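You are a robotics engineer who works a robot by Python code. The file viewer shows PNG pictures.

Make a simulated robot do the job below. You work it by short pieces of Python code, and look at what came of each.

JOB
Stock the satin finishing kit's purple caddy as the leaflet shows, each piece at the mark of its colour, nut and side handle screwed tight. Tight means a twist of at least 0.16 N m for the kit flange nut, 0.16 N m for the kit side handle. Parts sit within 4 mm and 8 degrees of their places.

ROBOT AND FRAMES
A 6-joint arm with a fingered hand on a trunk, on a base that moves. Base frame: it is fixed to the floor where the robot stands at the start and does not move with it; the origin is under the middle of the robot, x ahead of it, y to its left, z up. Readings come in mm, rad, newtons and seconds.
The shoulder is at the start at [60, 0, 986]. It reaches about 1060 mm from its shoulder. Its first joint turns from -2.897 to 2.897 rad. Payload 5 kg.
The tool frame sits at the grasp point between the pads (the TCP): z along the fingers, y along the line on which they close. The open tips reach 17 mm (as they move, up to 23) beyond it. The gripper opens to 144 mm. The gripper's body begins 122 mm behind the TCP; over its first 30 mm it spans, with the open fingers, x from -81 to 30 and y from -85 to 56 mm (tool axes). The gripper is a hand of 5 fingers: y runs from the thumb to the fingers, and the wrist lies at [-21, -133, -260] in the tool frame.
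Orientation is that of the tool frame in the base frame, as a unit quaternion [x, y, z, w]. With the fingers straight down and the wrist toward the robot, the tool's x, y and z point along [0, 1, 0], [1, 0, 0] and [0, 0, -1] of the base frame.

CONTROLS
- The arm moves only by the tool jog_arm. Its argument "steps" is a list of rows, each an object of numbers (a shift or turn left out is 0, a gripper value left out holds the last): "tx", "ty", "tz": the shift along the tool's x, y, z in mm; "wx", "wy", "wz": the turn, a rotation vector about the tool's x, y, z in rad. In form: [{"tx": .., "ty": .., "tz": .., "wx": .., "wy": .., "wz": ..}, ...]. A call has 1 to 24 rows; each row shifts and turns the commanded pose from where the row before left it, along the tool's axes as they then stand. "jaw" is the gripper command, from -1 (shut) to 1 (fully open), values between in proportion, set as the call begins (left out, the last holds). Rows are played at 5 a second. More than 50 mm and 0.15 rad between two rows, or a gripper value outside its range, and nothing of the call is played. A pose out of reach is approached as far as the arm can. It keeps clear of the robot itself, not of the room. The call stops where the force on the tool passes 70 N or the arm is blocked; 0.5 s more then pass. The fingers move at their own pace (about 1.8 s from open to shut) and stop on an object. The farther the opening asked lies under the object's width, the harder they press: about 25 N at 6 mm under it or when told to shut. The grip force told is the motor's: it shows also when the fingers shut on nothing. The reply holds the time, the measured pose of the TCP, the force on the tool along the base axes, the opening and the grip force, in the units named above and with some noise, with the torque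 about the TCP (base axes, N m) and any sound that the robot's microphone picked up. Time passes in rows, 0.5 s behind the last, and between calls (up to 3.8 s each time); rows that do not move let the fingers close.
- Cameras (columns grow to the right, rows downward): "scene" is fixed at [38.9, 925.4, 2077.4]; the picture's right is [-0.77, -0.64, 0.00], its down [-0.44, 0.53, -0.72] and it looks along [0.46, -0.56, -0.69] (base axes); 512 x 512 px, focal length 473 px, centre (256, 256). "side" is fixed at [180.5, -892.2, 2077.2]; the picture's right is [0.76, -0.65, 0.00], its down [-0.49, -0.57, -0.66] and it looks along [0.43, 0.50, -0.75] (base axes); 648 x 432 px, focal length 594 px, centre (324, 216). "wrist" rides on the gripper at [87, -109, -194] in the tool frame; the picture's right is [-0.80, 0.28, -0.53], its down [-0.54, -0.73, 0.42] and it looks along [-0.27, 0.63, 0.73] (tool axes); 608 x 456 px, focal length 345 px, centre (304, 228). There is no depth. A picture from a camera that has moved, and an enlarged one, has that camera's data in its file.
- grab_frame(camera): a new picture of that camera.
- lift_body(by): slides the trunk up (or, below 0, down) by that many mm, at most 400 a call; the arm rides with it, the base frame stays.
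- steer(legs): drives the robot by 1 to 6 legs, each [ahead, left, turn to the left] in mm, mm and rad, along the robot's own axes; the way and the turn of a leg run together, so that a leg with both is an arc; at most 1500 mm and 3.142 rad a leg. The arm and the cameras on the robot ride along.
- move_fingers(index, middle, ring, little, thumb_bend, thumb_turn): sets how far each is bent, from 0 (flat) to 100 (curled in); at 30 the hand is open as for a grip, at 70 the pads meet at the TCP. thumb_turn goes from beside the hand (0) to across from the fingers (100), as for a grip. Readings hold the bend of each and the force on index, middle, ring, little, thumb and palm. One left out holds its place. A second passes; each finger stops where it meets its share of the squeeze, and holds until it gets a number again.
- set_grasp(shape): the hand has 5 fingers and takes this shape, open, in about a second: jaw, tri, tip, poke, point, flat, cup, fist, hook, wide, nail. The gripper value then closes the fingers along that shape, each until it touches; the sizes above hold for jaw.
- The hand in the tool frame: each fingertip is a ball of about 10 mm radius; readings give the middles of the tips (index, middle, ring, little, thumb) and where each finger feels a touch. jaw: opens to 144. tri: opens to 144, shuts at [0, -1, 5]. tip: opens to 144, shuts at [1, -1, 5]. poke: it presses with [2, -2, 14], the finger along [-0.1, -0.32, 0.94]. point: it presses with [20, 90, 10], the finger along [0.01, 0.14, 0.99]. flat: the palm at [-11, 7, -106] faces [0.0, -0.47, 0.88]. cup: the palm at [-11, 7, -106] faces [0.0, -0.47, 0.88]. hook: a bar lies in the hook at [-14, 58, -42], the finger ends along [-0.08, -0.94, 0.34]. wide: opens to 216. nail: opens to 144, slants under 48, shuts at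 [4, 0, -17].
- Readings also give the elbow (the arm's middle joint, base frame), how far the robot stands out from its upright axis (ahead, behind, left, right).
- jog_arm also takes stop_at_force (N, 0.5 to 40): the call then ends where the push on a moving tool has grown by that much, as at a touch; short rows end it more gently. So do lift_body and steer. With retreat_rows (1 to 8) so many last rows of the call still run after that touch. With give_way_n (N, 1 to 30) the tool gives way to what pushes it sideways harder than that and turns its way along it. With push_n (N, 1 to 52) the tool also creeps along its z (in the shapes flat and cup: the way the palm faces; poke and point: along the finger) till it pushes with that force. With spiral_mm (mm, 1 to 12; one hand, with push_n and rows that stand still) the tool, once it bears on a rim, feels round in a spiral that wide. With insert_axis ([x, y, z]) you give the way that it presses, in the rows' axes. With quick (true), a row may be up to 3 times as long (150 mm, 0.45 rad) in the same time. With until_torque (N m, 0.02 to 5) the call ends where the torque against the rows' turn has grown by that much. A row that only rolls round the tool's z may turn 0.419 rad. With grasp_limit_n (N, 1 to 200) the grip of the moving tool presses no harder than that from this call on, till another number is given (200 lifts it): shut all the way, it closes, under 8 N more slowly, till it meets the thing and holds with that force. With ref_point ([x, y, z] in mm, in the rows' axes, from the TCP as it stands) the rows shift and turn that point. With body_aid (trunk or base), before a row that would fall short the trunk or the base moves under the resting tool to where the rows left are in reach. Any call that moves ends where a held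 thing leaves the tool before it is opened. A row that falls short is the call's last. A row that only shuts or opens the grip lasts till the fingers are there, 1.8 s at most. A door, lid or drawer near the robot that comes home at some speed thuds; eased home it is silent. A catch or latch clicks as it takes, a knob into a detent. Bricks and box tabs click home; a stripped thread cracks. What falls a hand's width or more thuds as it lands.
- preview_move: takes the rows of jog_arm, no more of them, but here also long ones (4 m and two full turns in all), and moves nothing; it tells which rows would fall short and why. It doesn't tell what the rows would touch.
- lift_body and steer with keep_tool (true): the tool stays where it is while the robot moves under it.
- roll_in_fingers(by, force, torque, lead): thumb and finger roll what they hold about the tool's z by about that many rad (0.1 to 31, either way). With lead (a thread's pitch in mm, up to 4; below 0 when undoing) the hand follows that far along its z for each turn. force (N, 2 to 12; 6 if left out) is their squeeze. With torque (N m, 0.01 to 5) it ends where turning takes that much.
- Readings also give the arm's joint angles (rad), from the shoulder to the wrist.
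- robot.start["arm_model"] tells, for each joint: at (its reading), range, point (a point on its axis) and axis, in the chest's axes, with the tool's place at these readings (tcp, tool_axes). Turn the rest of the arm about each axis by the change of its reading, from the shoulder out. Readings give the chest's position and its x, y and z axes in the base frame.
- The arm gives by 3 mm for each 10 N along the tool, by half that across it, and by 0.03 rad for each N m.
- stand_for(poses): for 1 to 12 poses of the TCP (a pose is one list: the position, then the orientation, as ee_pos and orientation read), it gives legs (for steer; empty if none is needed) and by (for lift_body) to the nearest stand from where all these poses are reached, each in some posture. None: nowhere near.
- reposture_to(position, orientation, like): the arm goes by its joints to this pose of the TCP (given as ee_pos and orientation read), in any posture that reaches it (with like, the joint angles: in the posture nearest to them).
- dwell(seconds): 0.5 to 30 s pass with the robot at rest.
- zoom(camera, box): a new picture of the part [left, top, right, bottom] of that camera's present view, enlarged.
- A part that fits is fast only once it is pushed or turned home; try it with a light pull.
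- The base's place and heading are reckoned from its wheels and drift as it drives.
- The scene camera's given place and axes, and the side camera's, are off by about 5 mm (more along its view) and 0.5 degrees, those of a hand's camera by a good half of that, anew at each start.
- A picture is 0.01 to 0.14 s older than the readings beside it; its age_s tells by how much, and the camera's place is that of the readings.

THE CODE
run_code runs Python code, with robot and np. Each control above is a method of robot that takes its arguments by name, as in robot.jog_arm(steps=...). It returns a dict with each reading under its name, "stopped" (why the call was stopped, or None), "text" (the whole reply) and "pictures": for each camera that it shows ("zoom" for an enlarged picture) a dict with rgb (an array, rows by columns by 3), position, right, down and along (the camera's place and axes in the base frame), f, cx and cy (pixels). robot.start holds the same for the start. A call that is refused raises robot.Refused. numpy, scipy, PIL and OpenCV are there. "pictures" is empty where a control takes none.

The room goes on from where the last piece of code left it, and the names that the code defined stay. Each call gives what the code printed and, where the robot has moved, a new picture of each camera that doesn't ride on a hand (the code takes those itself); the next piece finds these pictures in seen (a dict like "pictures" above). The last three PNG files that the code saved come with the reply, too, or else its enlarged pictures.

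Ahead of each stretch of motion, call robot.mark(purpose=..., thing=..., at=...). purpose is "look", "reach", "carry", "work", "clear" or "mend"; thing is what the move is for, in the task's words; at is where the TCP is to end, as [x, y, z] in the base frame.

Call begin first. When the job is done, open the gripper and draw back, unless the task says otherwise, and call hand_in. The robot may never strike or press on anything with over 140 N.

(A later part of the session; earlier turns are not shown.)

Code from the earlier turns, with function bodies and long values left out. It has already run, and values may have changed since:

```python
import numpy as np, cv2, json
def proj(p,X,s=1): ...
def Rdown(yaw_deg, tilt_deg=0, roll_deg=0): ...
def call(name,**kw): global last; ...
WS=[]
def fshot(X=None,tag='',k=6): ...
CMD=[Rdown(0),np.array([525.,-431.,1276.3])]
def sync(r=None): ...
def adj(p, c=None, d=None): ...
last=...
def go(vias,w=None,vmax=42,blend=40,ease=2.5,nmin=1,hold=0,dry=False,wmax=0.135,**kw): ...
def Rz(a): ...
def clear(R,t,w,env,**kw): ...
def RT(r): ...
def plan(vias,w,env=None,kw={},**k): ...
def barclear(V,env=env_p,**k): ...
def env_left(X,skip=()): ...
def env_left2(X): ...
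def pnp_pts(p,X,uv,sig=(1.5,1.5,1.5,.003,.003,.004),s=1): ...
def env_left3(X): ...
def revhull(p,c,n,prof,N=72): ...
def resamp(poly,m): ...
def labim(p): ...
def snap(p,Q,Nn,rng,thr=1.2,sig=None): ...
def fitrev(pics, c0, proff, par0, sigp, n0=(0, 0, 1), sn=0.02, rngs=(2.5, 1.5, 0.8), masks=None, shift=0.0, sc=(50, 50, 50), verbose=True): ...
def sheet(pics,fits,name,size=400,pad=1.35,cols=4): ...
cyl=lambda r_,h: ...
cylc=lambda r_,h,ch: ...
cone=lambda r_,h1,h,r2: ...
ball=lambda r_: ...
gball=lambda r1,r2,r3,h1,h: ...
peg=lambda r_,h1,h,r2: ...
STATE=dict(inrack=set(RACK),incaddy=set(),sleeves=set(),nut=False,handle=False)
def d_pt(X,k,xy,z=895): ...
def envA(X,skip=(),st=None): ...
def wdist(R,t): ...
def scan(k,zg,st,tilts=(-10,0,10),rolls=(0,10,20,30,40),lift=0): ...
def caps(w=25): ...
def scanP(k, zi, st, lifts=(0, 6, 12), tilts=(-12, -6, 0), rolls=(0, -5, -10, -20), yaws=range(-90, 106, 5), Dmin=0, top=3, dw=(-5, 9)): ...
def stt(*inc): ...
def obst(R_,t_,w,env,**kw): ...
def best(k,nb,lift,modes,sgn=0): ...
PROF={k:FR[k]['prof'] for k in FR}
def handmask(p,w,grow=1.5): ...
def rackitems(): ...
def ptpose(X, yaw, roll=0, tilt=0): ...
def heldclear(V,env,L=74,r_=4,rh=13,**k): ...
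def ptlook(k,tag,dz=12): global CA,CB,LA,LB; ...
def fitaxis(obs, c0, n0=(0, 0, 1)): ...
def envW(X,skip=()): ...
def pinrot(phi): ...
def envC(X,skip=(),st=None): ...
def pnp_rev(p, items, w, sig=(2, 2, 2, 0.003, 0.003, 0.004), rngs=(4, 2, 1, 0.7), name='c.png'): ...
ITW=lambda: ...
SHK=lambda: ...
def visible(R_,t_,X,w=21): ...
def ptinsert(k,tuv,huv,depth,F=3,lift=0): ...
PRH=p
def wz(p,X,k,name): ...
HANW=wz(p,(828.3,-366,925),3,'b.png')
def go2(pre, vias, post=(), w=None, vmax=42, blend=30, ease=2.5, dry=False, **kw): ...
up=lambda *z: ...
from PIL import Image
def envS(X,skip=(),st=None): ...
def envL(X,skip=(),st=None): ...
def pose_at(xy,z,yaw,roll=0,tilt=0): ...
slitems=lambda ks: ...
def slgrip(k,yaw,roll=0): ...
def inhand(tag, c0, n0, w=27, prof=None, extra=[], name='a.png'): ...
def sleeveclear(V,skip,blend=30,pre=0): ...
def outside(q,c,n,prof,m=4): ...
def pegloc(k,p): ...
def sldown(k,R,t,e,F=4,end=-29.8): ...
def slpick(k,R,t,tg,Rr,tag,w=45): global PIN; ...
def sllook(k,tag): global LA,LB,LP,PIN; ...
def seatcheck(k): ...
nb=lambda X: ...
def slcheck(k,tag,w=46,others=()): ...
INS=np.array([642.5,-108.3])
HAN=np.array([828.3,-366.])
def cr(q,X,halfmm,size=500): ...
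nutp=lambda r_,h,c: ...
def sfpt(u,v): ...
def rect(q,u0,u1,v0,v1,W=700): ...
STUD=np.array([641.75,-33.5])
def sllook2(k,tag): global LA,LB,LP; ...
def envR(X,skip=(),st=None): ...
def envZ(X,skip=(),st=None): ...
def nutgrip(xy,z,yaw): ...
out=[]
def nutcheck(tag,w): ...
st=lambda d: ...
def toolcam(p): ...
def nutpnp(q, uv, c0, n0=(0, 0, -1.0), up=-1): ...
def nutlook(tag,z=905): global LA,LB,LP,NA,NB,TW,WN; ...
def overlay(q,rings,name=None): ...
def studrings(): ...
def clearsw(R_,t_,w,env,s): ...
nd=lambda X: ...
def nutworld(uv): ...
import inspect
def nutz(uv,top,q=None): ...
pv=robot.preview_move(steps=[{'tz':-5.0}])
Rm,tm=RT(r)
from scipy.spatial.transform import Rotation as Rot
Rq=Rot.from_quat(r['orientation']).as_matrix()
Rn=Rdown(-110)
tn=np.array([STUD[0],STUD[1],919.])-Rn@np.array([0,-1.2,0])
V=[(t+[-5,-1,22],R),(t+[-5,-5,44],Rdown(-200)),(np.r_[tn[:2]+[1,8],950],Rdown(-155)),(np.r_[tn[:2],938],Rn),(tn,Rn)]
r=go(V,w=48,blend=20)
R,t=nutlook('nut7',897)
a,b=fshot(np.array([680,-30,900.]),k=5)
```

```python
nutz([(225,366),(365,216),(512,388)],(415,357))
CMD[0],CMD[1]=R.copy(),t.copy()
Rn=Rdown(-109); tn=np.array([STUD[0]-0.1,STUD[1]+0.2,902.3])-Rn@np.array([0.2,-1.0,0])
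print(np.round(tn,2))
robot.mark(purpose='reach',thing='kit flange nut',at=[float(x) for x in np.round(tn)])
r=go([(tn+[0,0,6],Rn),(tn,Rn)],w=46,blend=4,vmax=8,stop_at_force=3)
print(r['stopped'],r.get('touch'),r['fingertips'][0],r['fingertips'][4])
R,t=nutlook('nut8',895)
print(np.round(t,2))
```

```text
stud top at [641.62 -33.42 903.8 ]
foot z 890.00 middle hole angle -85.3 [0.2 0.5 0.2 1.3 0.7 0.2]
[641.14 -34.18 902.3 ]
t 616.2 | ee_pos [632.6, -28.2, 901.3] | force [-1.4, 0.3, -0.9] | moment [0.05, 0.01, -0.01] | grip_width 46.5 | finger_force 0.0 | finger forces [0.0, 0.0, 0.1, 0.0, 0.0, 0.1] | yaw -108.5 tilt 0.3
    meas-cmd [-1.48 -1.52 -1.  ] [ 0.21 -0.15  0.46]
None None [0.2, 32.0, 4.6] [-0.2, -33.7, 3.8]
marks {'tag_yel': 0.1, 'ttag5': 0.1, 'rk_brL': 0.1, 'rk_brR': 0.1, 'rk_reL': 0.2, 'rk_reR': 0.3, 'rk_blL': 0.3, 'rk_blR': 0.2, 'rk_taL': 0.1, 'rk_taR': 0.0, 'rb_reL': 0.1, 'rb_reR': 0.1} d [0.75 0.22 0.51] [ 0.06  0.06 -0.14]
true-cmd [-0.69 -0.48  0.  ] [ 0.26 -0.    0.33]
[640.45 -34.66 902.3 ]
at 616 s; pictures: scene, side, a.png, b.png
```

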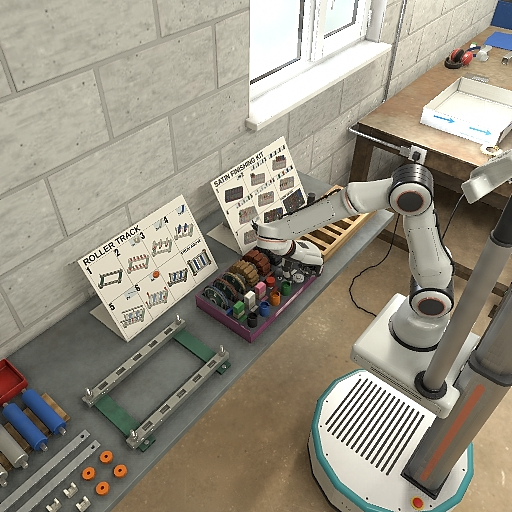

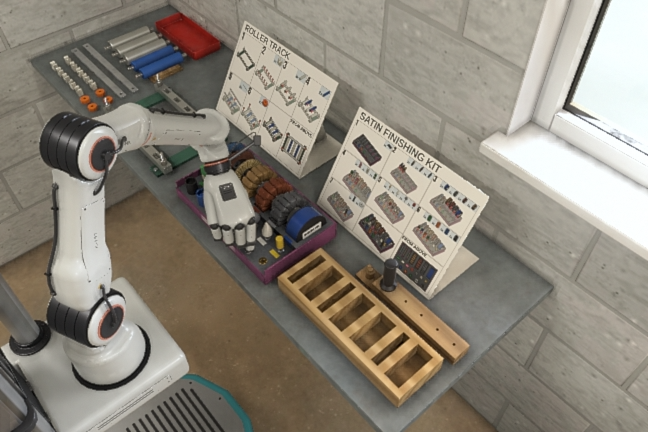

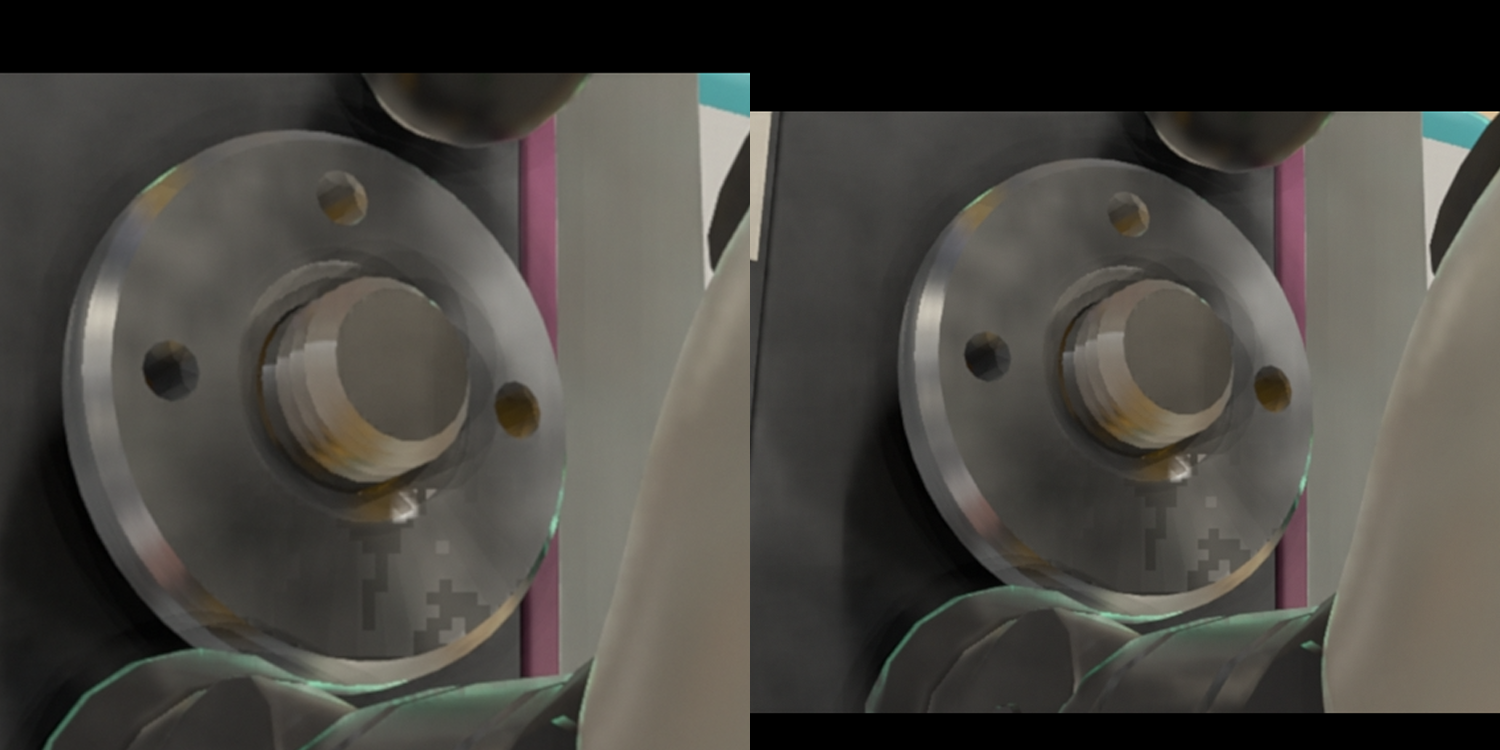

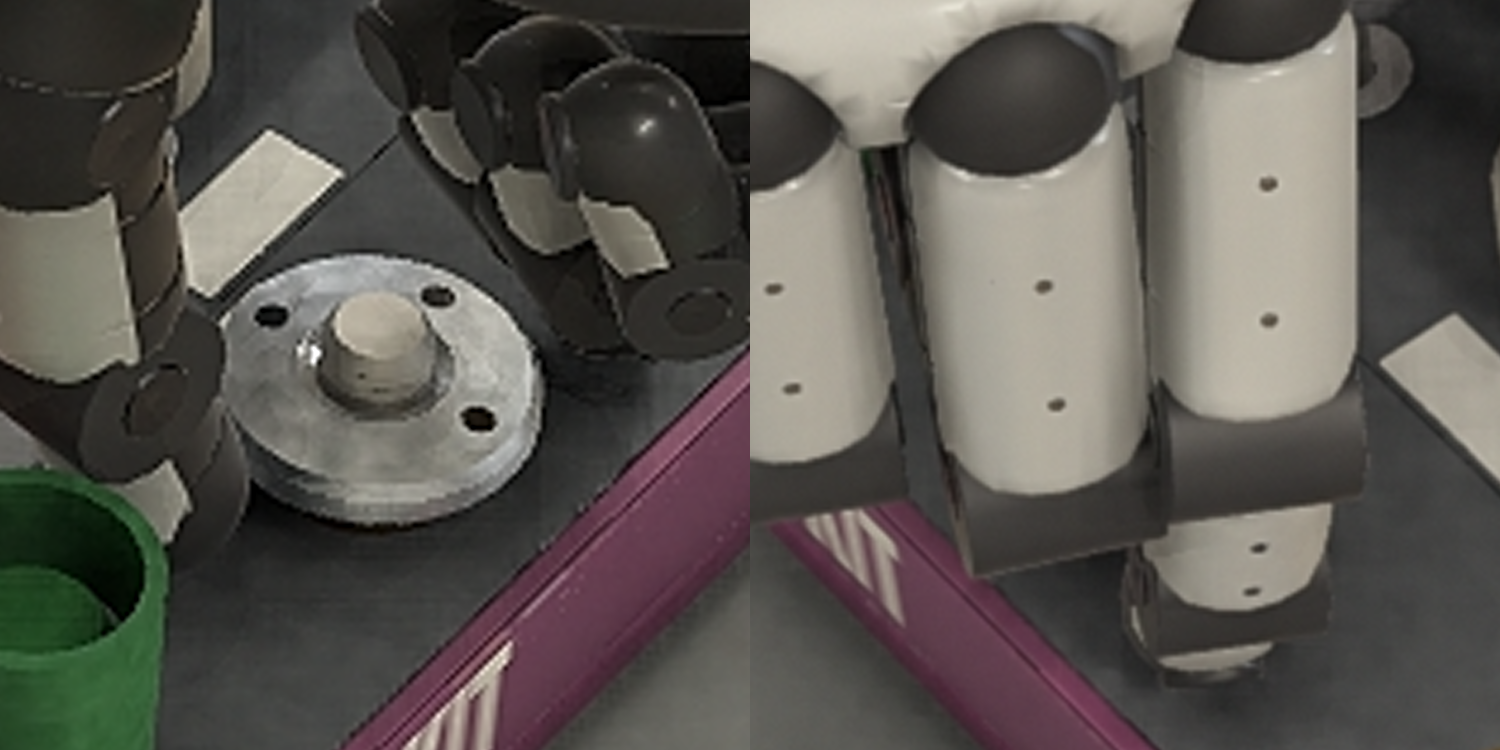

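```python
def moms(n=12):
    M=[];F=[]
    for i in range(n):
        g=robot.grab_frame(camera='side')
        if 'moment' not in g: print(g['text']); return
        M.append(g['moment']);F.append(g['force'])
    M=np.array(M);F=np.array(F); print('moment',np.round(M.mean(0),3),'sd',np.round(M.std(0),3),'force',np.round(F.mean(0),2),'t',g['t']); return M.mean(0),F.mean(0)
M0=moms()
robot.mark(purpose='work',thing='kit flange nut',at=[641,-34,901])
r=call('jog_arm',steps=[{'tz':0.9},{},{},{},{}],jaw=-1,grasp_limit_n=20)
print(r['text'])
```

```text
taken
t 618.5 | ee_pos [632.3, -28.9, 900.9] | force [0.3, 1.1, 0.7] | moment [-0.02, -0.02, 0.07] | grip_width 35.7 | finger_force 19.2 | finger forces [17.8, 0.0, 0.1, 0.0, 18.3, 0.0] | yaw -108.4 tilt 0.3
    mean force: [0.32, 0.79, 0.11] / touch: [[0.0, 18.7, 4.8], -, -, -, [0.9, -21.2, 4.4]]
t: 618.5
ee_pos: [632.3, -28.9, 900.9]
orientation: [0.988, -0.157, 0.001, -0.002]
force: [0.3, 1.1, 0.7]
mean force: [0.32, 0.79, 0.11]
moment: [-0.02, -0.02, 0.07]
grip_width: 35.7
finger_force: 19.2
shape: tip
bend: [61.0, 100.0, 100.0, 100.0, 60.0, 100.0]
finger forces: [17.8, 0.0, 0.1, 0.0, 18.3, 0.0]
fingertips: [[0.2, 25.1, 4.5], [-12.1, -3.8, -84.3], [-34.9, -7.8, -92.4], [-51.8, -8.8, -99.9], [0.4, -28.9, 3.8]]
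touch: [[0.0, 18.7, 4.8], -, -, -, [0.9, -21.2, 4.4]]
joint angles: [-0.431, 0.276, 0.0, 1.991, -0.951, 1.639, 2.046]
elbow: [347.7, -46.5, 1396.3]
joints allow a turn about the tool's z of: [1.745, -1.571]
trunk travel left (down, up): [-475.0, 115.0]
robot x, y, heading: [163.1, -99.7, 0.008]
stands out: [611.0, 319.0, 319.0, 319.0]
chest position: [165.3, -99.4, 1066.4]
chest axes: [[0.9999, 0.0111, -0.0008], [-0.0111, 0.9999, -0.0009], [0.0008, 0.0009, 1.0]]
at 619 s; pictures: scene, side
```

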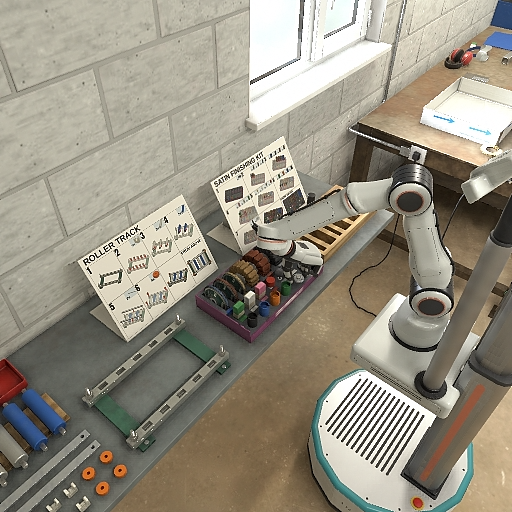

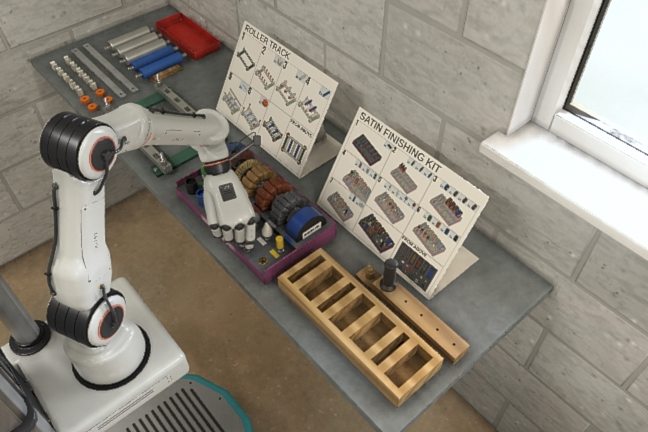

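```python
r=call('jog_arm',steps=[{'wz':0.025}]*10,until_torque=0.26,ref_point=[0.4,-1.25,4.6])
print(r['text'])
R,t=nutlook('nut9',895)
print(np.round(t,2))
```

```text
t 621.7 | ee_pos [629.8, -27.8, 900.8] | force [-3.6, 3.3, 0.1] | moment [0.0, 0.03, 0.17] | grip_width 35.5 | finger_force 19.6 | finger forces [16.5, 0.0, 0.0, 0.0, 19.1, 0.0] | yaw -119.5 tilt 0.2
    touch: [[2.5, 18.9, 4.1], -, -, -, [1.9, -21.2, 4.9]] / stopped in row 10: the torque grew by the amount asked; the commanded pose is now the measured one
t: 621.7
ee_pos: [629.8, -27.8, 900.8]
orientation: [0.968, -0.252, 0.001, 0.001]
force: [-3.6, 3.3, 0.1]
moment: [0.0, 0.03, 0.17]
grip_width: 35.5
finger_force: 19.6
shape: tip
bend: [61.0, 100.0, 100.0, 100.0, 60.0, 100.0]
finger forces: [16.5, 0.0, 0.0, 0.0, 19.1, 0.0]
fingertips: [[0.2, 25.1, 4.5], [-12.2, -4.3, -83.4], [-35.2, -6.6, -92.6], [-51.8, -8.8, -99.9], [0.4, -28.9, 3.8]]
touch: [[2.5, 18.9, 4.1], -, -, -, [1.9, -21.2, 4.9]]
joint angles: [-0.403, 0.325, 0.0, 1.923, -0.909, 1.738, 2.117]
elbow: [360.2, -42.1, 1390.9]
joints allow a turn about the tool's z of: [1.571, -1.92]
trunk travel left (down, up): [-475.0, 115.0]
robot x, y, heading: [163.0, -99.7, 0.008]
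stands out: [624.0, 319.0, 319.0, 319.0]
chest position: [164.3, -99.8, 1066.6]
chest axes: [[0.9999, 0.0113, -0.0006], [-0.0113, 0.9999, -0.0011], [0.0006, 0.0011, 1.0]]
stopped in row 10: the torque grew by the amount asked; the commanded pose is now the measured one
marks {'tag_yel': 0.1, 'rk_brL': 0.1, 'rk_brR': 0.1, 'rk_reL': 0.2, 'rk_reR': 0.2, 'rk_blL': 0.3, 'rk_blR': 0.1, 'rk_taL': 0.1, 'rb_reL': 0.1} d [0.63 1.06 0.54] [ 0.   -0.02 -0.19]
true-cmd [-2.76  0.92 -1.13] [ -0.16  -0.03 -10.75]
[638.38 -33.26 901.17]
at 622 s; pictures: scene, side, a.png, b.png
```

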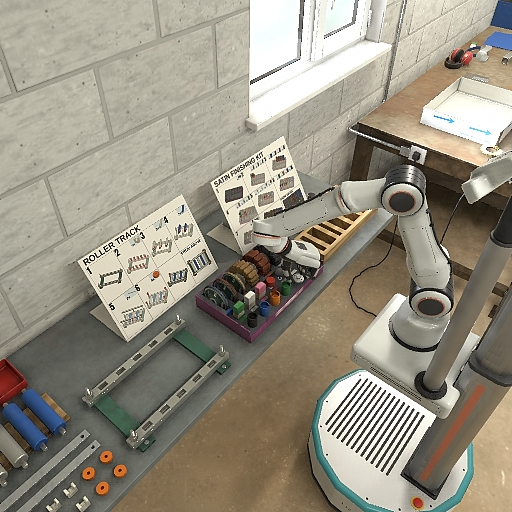

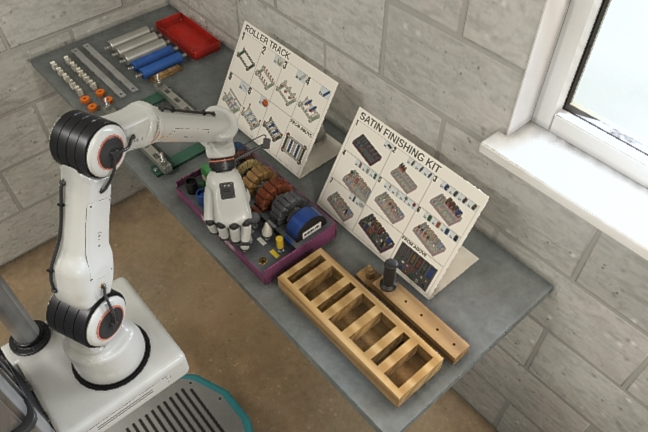

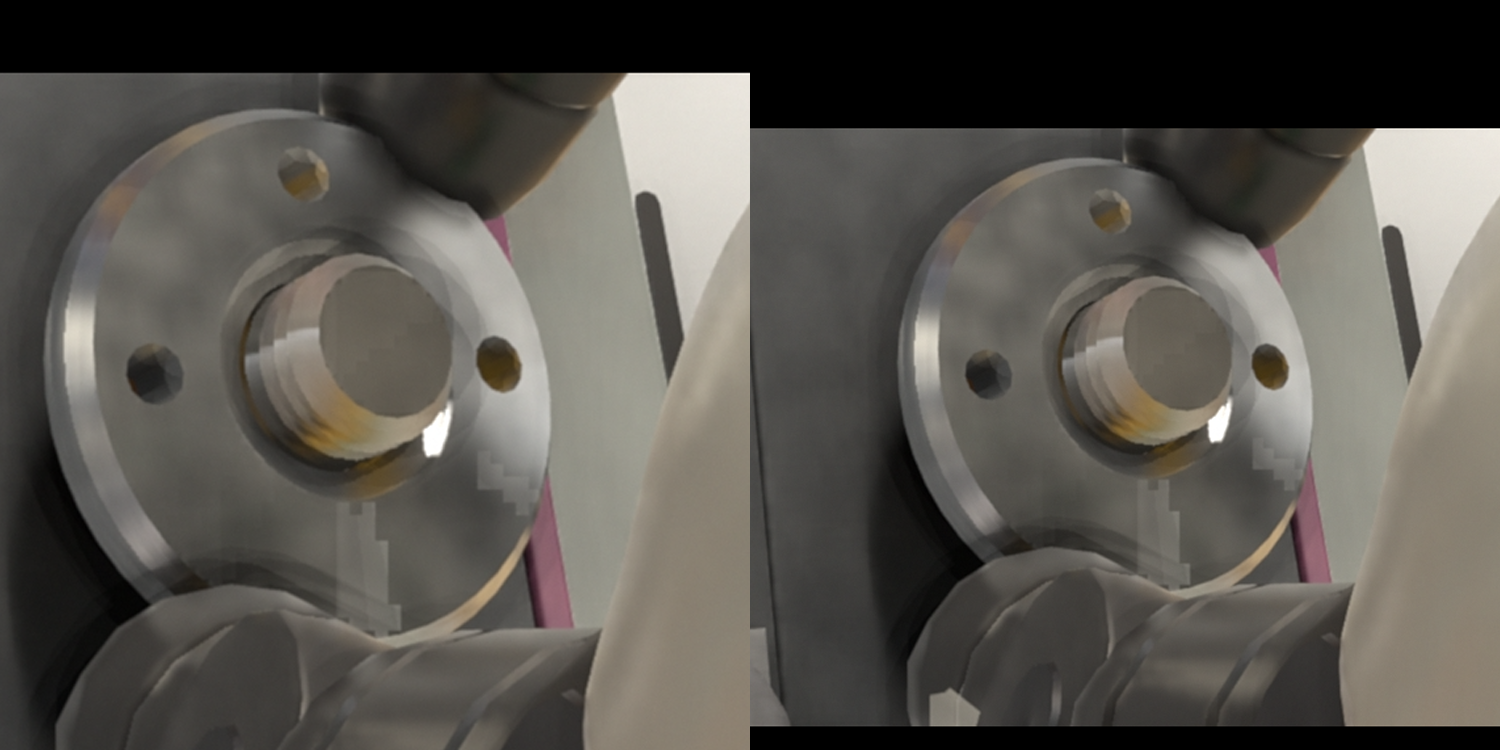

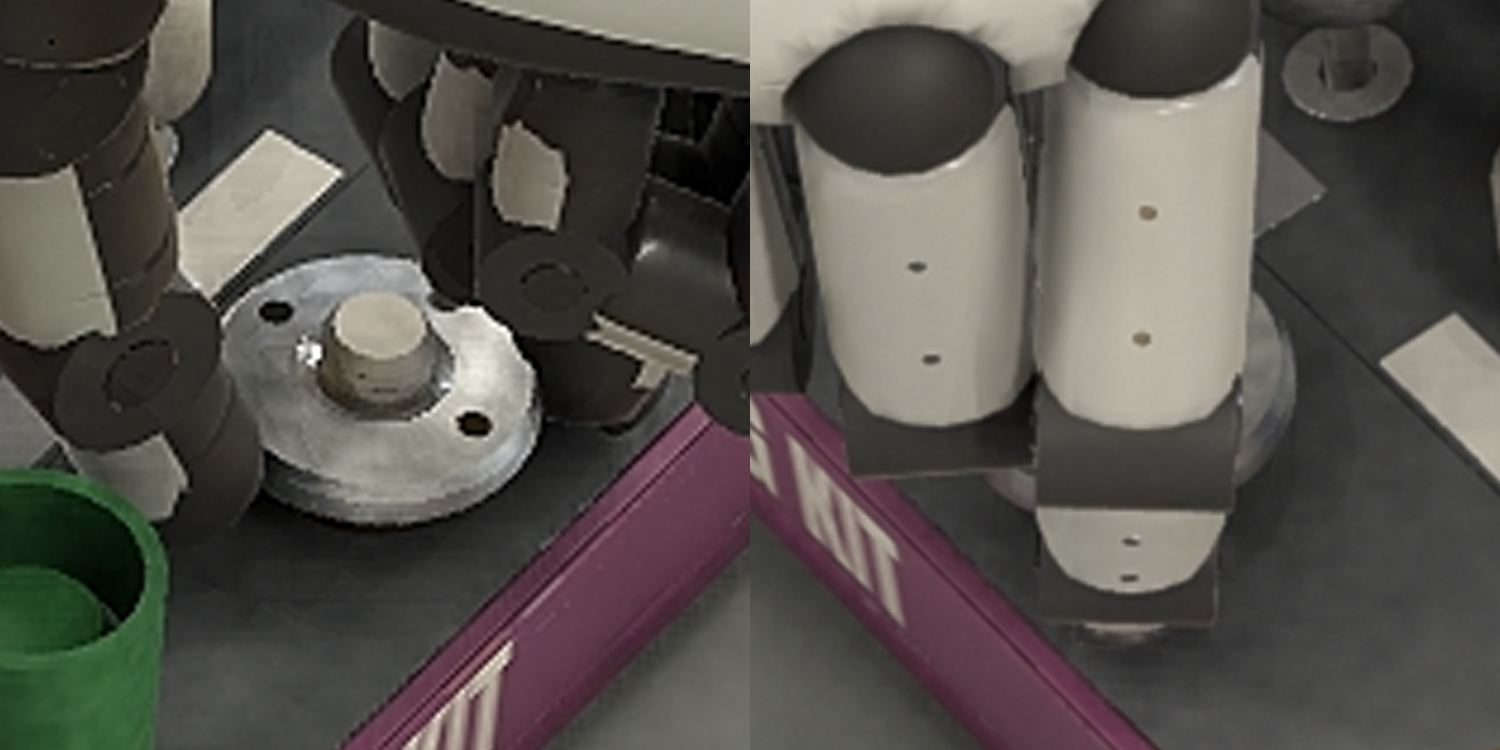

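```python
nutz([(238,374),(360,211),(520,366)],(427,348))
for i in range(4):
    g=robot.dwell(seconds=0.5); print(g['t'],g['moment'],g['force'],g.get('mean force'),g.get('touch'),g['finger forces'])
```

```text
stud top at [641.66 -33.48 903.8 ]
foot z 890.00 middle hole angle -89.1 [-0.4  1.   0.  -0.2  1.2  0.8]
622.2 [-0.01, 0.02, 0.16] [-3.8, 2.7, -0.3] [-3.81, 3.15, 0.04] [[0.5, 19.1, 5.2], None, None, None, [1.7, -21.1, 4.3]] [16.3, 0.0, 0.0, 0.0, 19.2, 0.0]
622.7 [0.02, 0.02, 0.2] [-4.2, 2.2, -0.7] [-3.76, 3.12, -0.32] [[1.7, 19.4, 5.0], None, None, None, [2.0, -21.4, 4.2]] [16.4, 0.1, 0.0, 0.0, 19.4, 0.0]
623.2 [0.0, 0.02, 0.21] [-4.0, 2.9, 0.0] [-4.22, 3.08, 0.01] [[2.8, 18.6, 5.3], None, None, None, [1.8, -20.1, 4.4]] [16.4, 0.1, 0.1, 0.0, 19.4, 0.0]
623.7 [0.05, -0.01, 0.18] [-4.7, 2.4, 0.8] [-4.59, 3.16, 0.1] [[1.9, 19.1, 5.4], None, None, None, [2.2, -21.5, 4.1]] [16.3, 0.0, 0.1, 0.1, 19.3, 0.0]
at 624 s; pictures: scene, side
```

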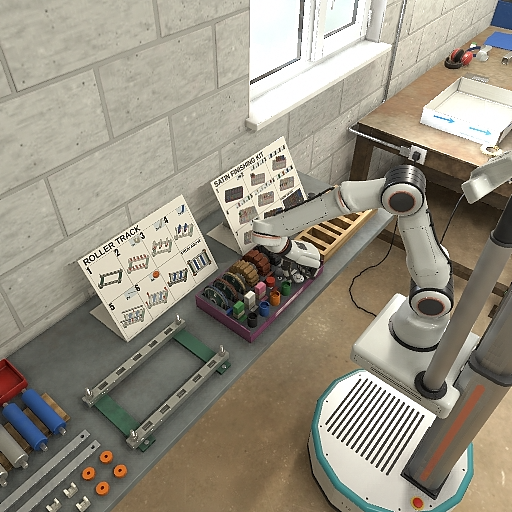

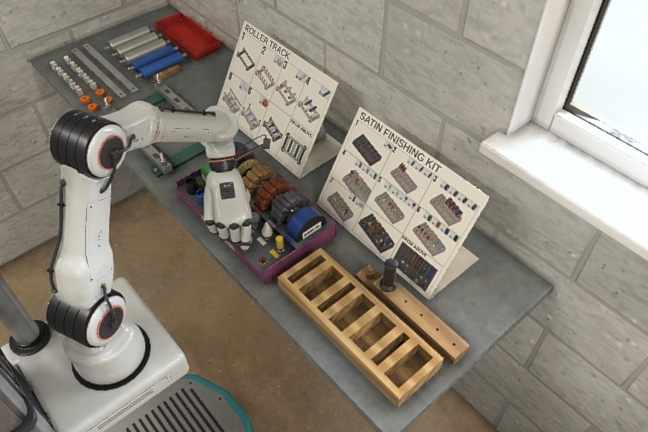

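```python
r=call('jog_arm',steps=[{'wz':0.02,'tx':0.3}]*7,until_torque=0.12,ref_point=[2.0,-1.0,4.6],grasp_limit_n=25,jaw=-1)
for i in range(3):
    g=robot.dwell(seconds=0.5); print(g['t'],g['moment'],g['force'],g.get('mean force'),g.get('touch'),g['finger forces'])
R,t=nutlook('nut10',895)
print(np.round(t,2))
```

```text
t 625.6 | ee_pos [629.7, -24.8, 901.0] | force [-3.2, 5.5, 0.2] | moment [-0.04, 0.01, 0.29] | grip_width 34.5 | finger_force 24.9 | finger forces [20.6, 0.0, 0.1, 0.0, 24.7, 0.0] | yaw -124.5 tilt 0.4
    touch: [[1.3, 19.8, 4.8], -, -, -, [1.9, -20.2, 3.7]] / stopped in row 6: the torque grew by the amount asked; the commanded pose is now the measured one
626.1 [0.0, -0.01, 0.27] [-3.6, 4.5, -0.4] [-4.01, 5.09, 0.38] [[0.8, 18.8, 5.0], None, None, None, [1.7, -21.3, 4.8]] [20.7, 0.0, 0.1, 0.1, 25.0, 0.0]
626.6 [-0.02, 0.05, 0.3] [-3.7, 4.3, -0.4] [-3.82, 4.89, -0.09] [[0.8, 19.2, 4.6], None, None, None, [2.1, -21.2, 4.1]] [20.7, 0.0, 0.0, 0.1, 24.9, 0.0]
627.1 [0.0, 0.02, 0.29] [-4.9, 5.1, 0.8] [-3.92, 4.83, 0.46] [[0.7, 19.9, 5.4], None, None, None, [2.2, -21.0, 4.2]] [20.7, 0.0, 0.0, 0.0, 25.0, 0.1]
marks {'tag_yel': 0.1, 'ttag5': 0.0, 'rk_brL': 0.1, 'rk_brR': 0.1, 'rk_reL': 0.2, 'rk_reR': 0.2, 'rk_blL': 0.4, 'rk_blR': 0.1, 'rb_reL': 0.0} d [ 0.26  0.75 -0.09] [ 0.03 -0.   -0.15]
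true-cmd [-3.41  2.38 -1.17] [ -0.01   0.42 -15.69]
[637.72 -31.8  901.13]
at 627 s; pictures: scene, side, a.png, b.png
```

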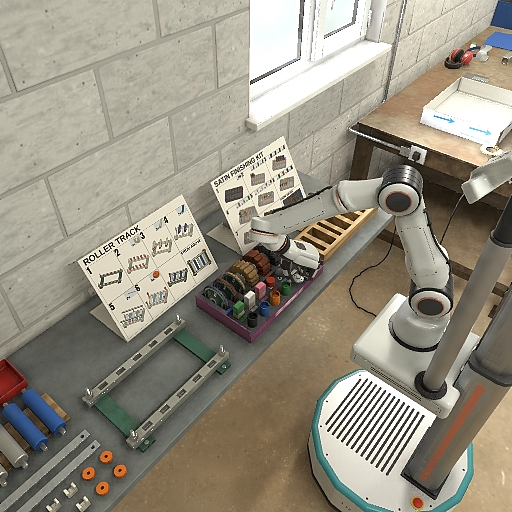

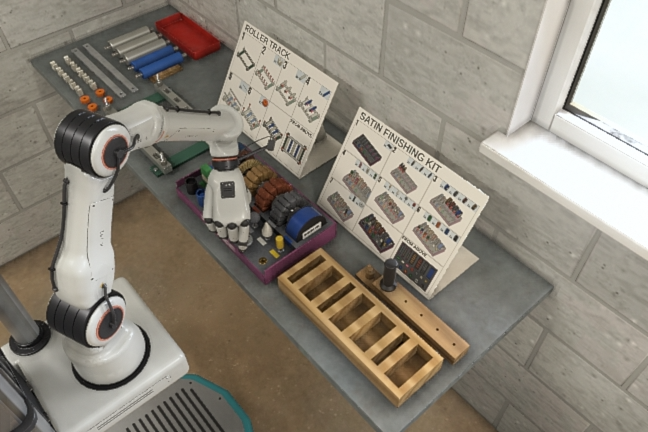

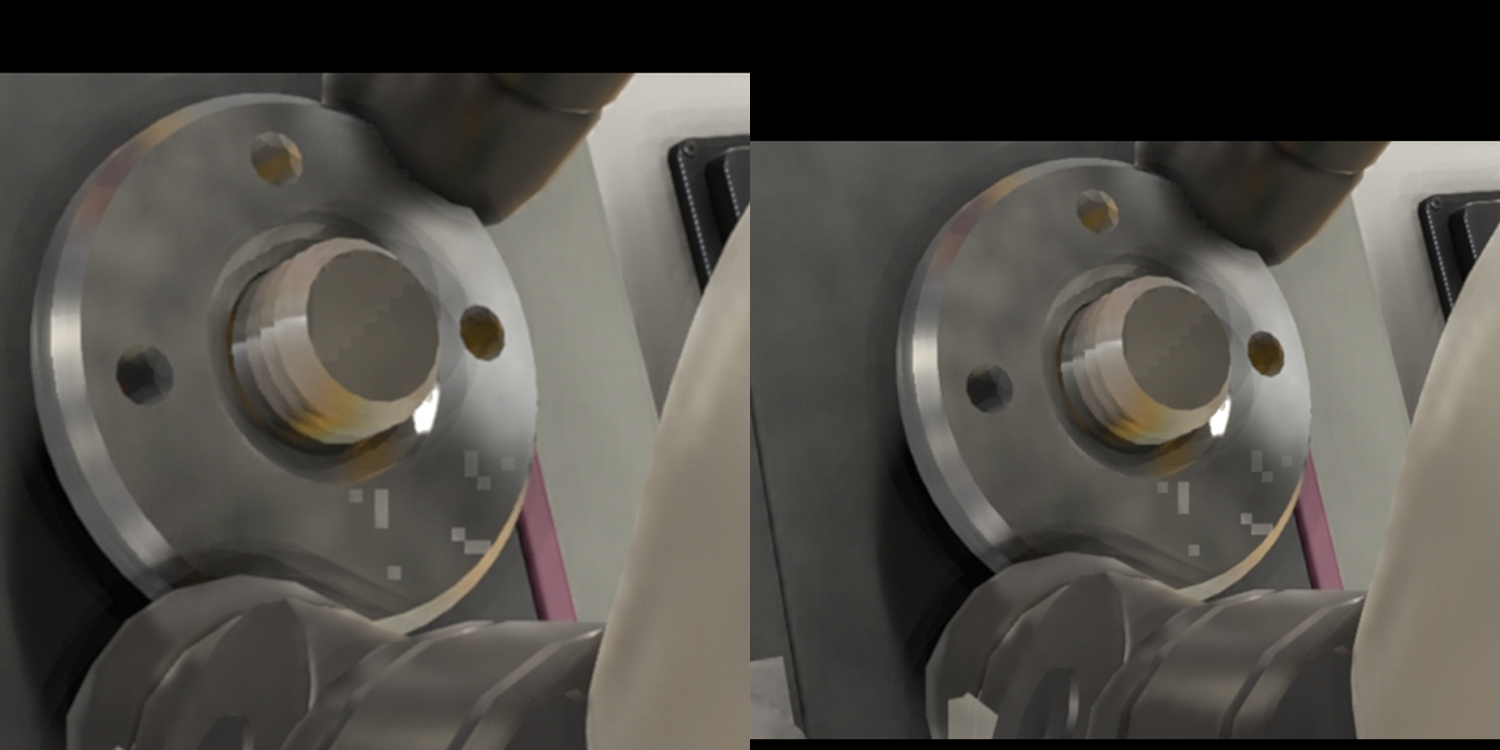

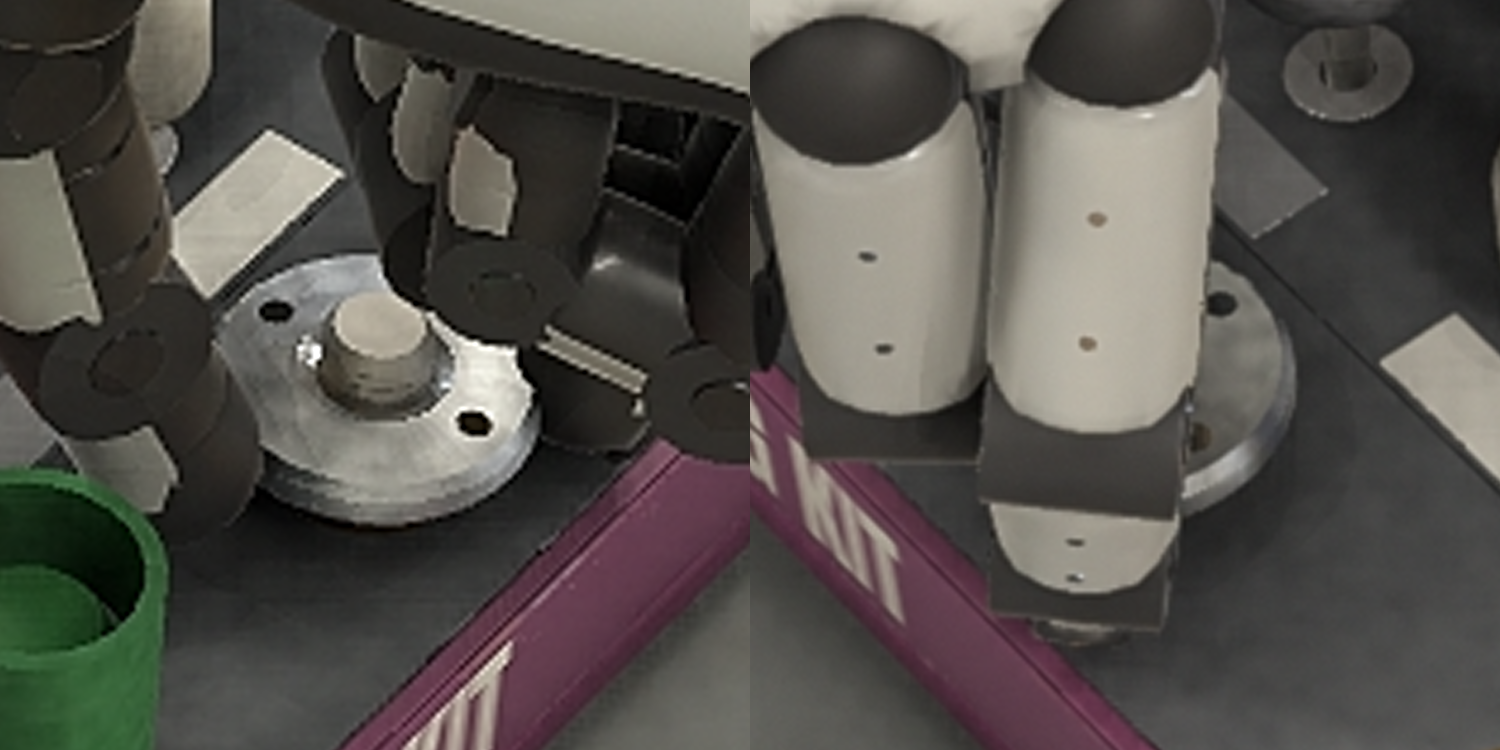

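```python
STATE['nut']=True
print(type(HANW), type(PRH), HAN, INS)
XH=np.array([HAN[0],HAN[1],925.])
a,b=fshot(XH,k=6); a=adj(a); b=adj(b)
ims=[cr(q,XH,65,600)['rgb'] for q in (a,b)]
for q in (HANW,PRH):
    try: ims.append(cr(q,XH,65,600)['rgb'])
    except Exception as e: print(e)
Image.fromarray(np.hstack(ims[:2])).save('a.png')
Image.fromarray(np.hstack(ims[2:])).save('b.png')
print([ (w[0] if isinstance(w,(tuple,list)) else w.get('tag')) for w in WS][-40:])
```

```text
<class 'dict'> <class 'dict'> [ 828.3 -366. ] [ 642.5 -108.3]
['pt5red', 'D0', 'slK', 'slKh', 'slK2', 'slG0', 'slG1', 'slG1h', 'slG2', 'slG2h', 'slO0', 'slO1', 'slO1h', 'slO2', 'slO2h', 'slB0', 'slB1', 'slB2', 'slB2h', 'E0', 'E0h', 'slB3', 'slB4', 'nut0', 'nut1', 'nut2', 'nut3', 'nut4', 'nut5', 'nut6', 'nut7', 'nut8', 'nut3', 'nut4', 'nut5', 'nut6', 'nut7', 'nut8', 'nut9', 'nut10']
at 627 s; pictures: a.png, b.png
```

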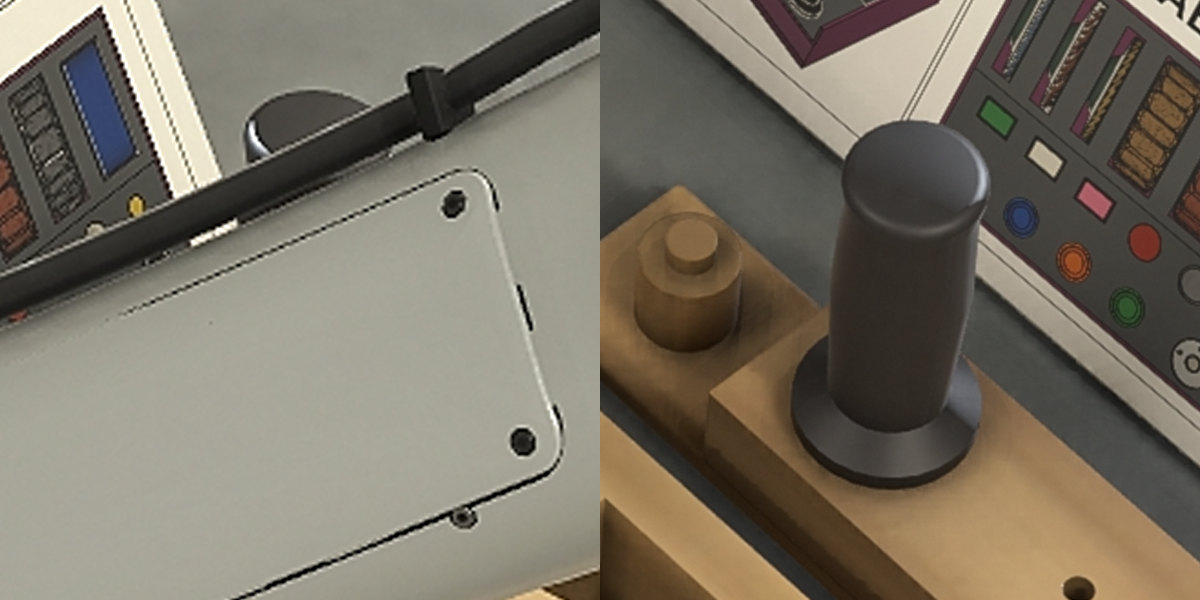

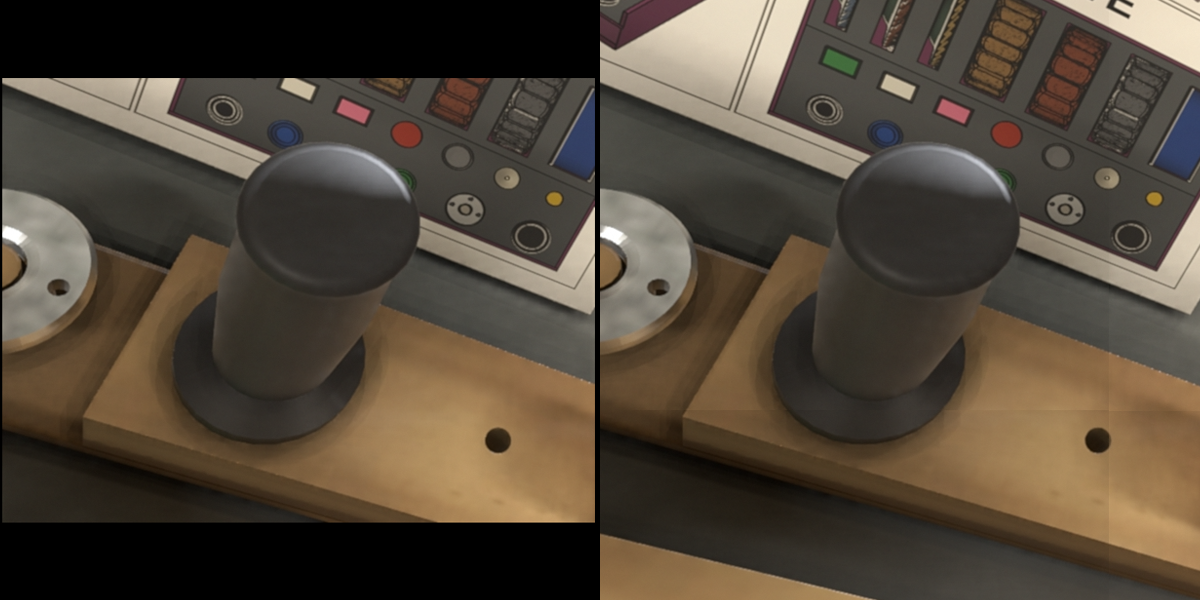

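```python
HB=b
print(type(WS[-1]), (WS[-1][1].keys() if isinstance(WS[-1],(tuple,list)) else WS[-1].keys()))
cands=[]
for i,w in enumerate(WS):
    tag,q=(w[0],w[1]) if isinstance(w,(tuple,list)) else (w.get('tag'),w)
    try:
        u=proj(q,XH); H_,W_=q['rgb'].shape[:2]
        d=XH-q['position']
        if d@q['along']>0 and 40<u[0]<W_-40 and 40<u[1]<H_-40: cands.append((i,tag,q,np.linalg.norm(d),np.degrees(np.arcsin(-d[2]/np.linalg.norm(d)))))
    except Exception as e: pass
print([(c[0],c[1],round(c[3]),round(c[4])) for c in cands])
```

```text
<class 'dict'> dict_keys(['position', 'right', 'down', 'along', 'f', 'cx', 'cy', 'age_s', 'rgb', 'cam', 'r', 'tag', 'stand', 'raw', 'tool', 'd', 'obs'])
[(0, 'A0', 683, 53), (1, 'A1', 475, 58), (2, 'A2', 319, 58), (5, 'A5', 721, 23), (8, 'A8', 284, 67), (11, 'A11', 579, 30), (12, 'A12', 569, 29), (13, 'A13', 258, 78), (52, 'ptW', 238, 68), (53, 'ptWg', 199, 63), (54, 'ptWl', 243, 68), (55, 'ptW2', 486, 24), (56, 'ptW3', 485, 23), (57, 'ptW4', 476, 21), (58, 'ptW5', 476, 20), (61, 'ptY2', 450, 28), (62, 'pt3yel', 452, 28), (63, 'pt4yel', 440, 25), (64, 'ptY5', 440, 25), (71, 'ptWn', 585, 1), (72, 'ptWn2', 584, -1), (73, 'ptWn3', 587, 3), (74, 'ptWo', 502, 26), (75, 'pt3white', 501, 26), (76, 'pt4white', 496, 24), (77, 'ptWp', 496, 24), (78, 'ptWq', 514, 28), (83, 'ptG5', 537, 22), (84, 'pt3grey', 534, 22), (85, 'pt3grey', 537, 22), (86, 'pt4grey', 529, 20), (87, 'pt5grey', 529, 20), (88, 'redhov', 246, 68), (89, 'redgrip', 206, 64), (90, 'redheld', 206, 64), (117, 'nut0', 231, 51), (118, 'nut1', 213, 48), (119, 'nut2', 211, 48), (122, 'nut5', 529, 21), (123, 'nut6', 526, 19), (124, 'nut7', 525, 19), (125, 'nut8', 526, 19), (126, 'nut3', 516, 19), (127, 'nut4', 516, 19)]
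at 627 s; pictures: none, as the robot has not moved
```

```python
def getq(i): 
    q=WS[i]; return q
sel=[HB,HANW,getq(117),getq(119),getq(71),getq(126)]
HP=[(21,0),(21,3.5),(13.8,8),(15.3,35),(15.3,45),(14,78),(15.3,82),(15.3,87),(13.5,89.5)]
def ringsH(c,prof,n=(0,0,1)):
    return [(np.array(c)+np.array(n)*h,np.array(n,float),r_) for r_,h in prof]
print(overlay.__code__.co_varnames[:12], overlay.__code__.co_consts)
ims=[cr(q,XH,62,600)['rgb'] for q in sel]
Image.fromarray(np.vstack([np.hstack(ims[:3]),np.hstack(ims[3:])])).save('a.png')
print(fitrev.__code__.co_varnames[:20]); print(PROF['yel'])
```

```text
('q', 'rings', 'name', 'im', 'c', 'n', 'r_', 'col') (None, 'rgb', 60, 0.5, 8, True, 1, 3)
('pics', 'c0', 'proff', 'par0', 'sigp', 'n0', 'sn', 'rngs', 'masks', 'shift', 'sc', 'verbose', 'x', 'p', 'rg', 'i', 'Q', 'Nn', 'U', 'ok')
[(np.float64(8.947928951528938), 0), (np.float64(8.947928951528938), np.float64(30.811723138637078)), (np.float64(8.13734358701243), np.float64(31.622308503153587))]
at 627 s; pictures: a.png
```

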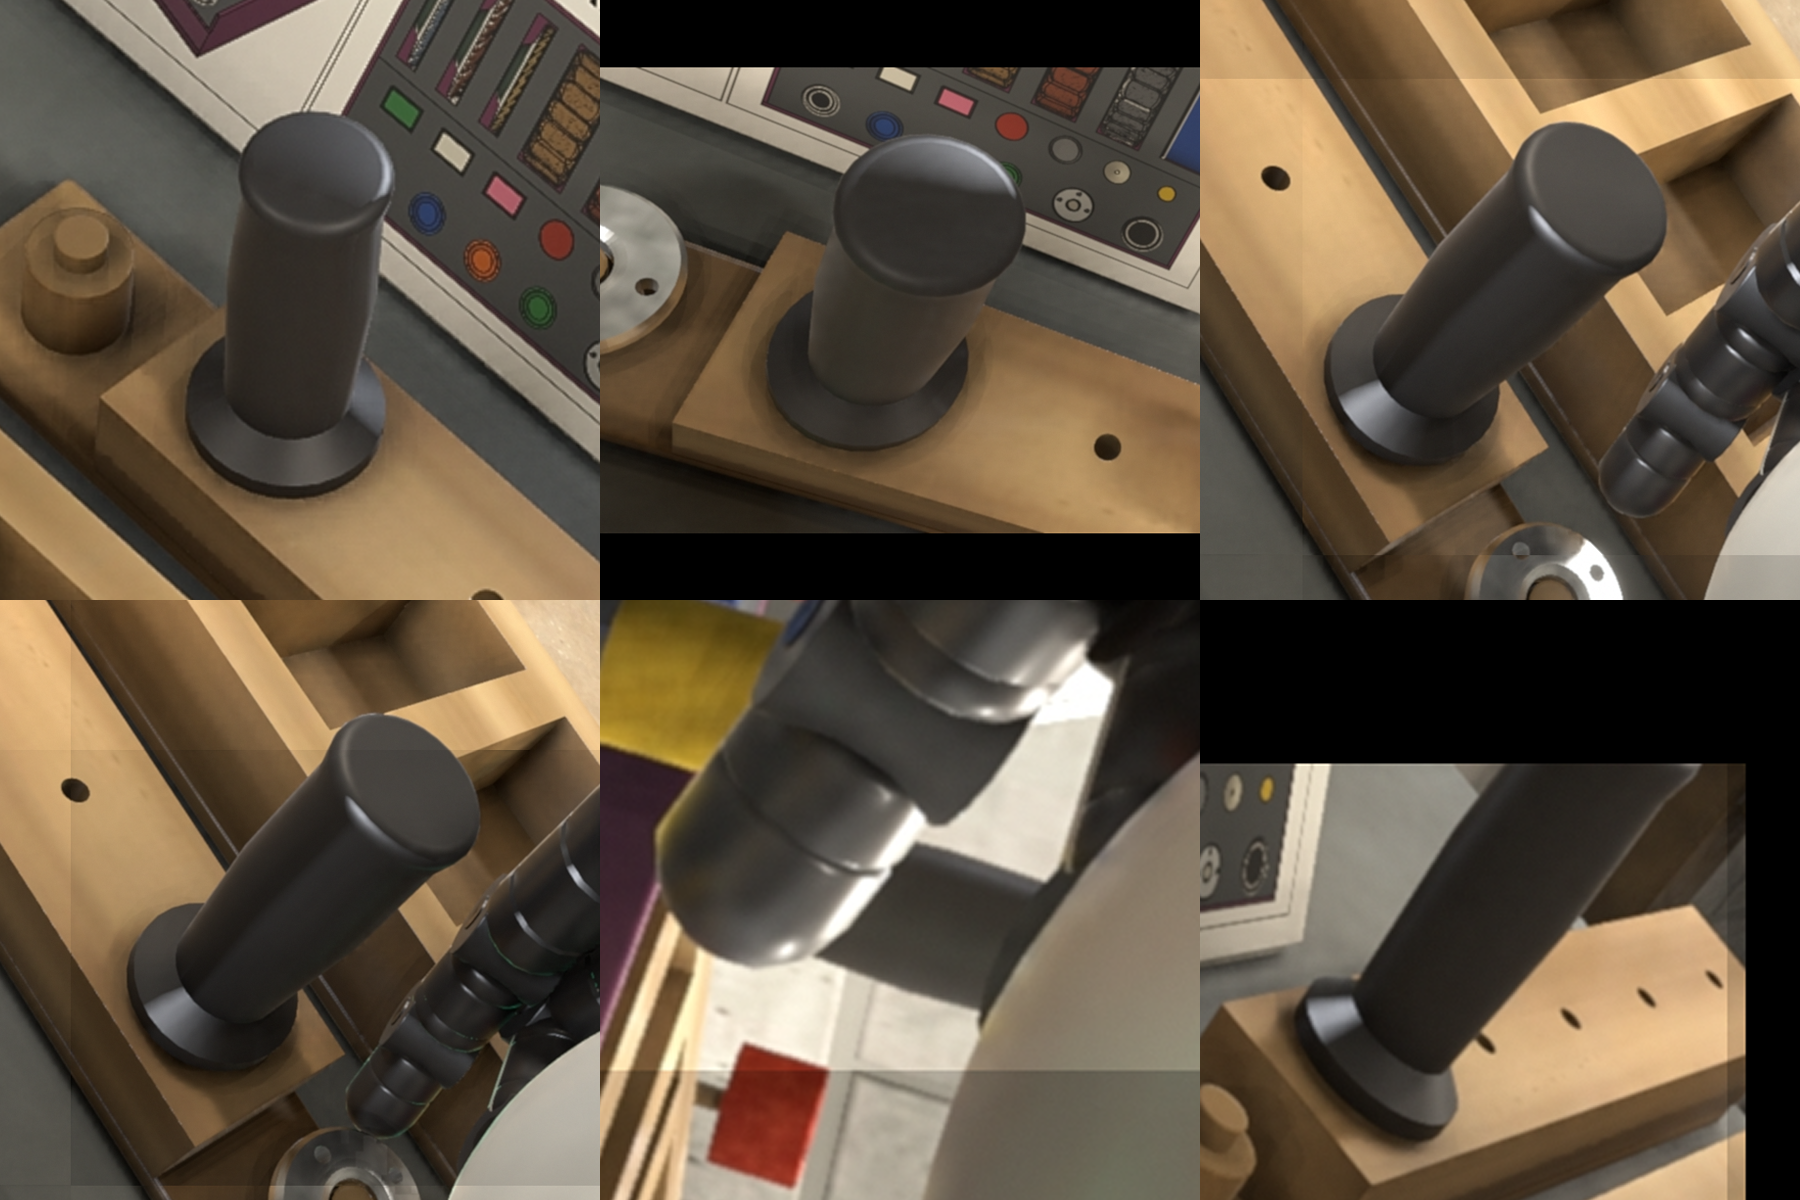

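```python
def hprof(p):
    rf,hf,rn,hn,rb,hb,rw,hw,rc,hc,ht=p
    return [(rf,0),(rf,hf),(rn,hn),((rn+rb)/2+0.35,(hn+hb)/2),(rb,hb),((rw+rb)/2+0.3,(hw+hb)/2),(rw,hw),(rc,hc),(rc,ht-2.0),(rc-1.8,ht)]
pics=[cr(q,XH,62,700) for q in (HB,HANW,WS[117],WS[119],WS[88],WS[124])]
par0=[21,4,13.8,11,15.8,48,14,77,15.3,84,89.5]
out=fitrev(pics,np.array([HAN[0],HAN[1],881.]),hprof,par0,[1.5,1.5,1.5,2,1.5,6,1.5,4,1,2,2],rngs=(2.5,1.5,0.8))
print(type(out),len(out))
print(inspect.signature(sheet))
```

```text
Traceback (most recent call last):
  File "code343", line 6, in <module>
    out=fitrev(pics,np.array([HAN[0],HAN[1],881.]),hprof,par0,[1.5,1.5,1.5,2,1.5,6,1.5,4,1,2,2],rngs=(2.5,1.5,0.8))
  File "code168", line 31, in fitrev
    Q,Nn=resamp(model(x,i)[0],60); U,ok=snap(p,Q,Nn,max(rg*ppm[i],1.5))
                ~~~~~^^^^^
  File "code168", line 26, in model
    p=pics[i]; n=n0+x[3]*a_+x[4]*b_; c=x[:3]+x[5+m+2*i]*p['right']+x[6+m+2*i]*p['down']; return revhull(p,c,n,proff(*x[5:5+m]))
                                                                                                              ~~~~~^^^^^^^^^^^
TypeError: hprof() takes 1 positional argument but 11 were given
at 627 s; pictures: none, as the robot has not moved
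```

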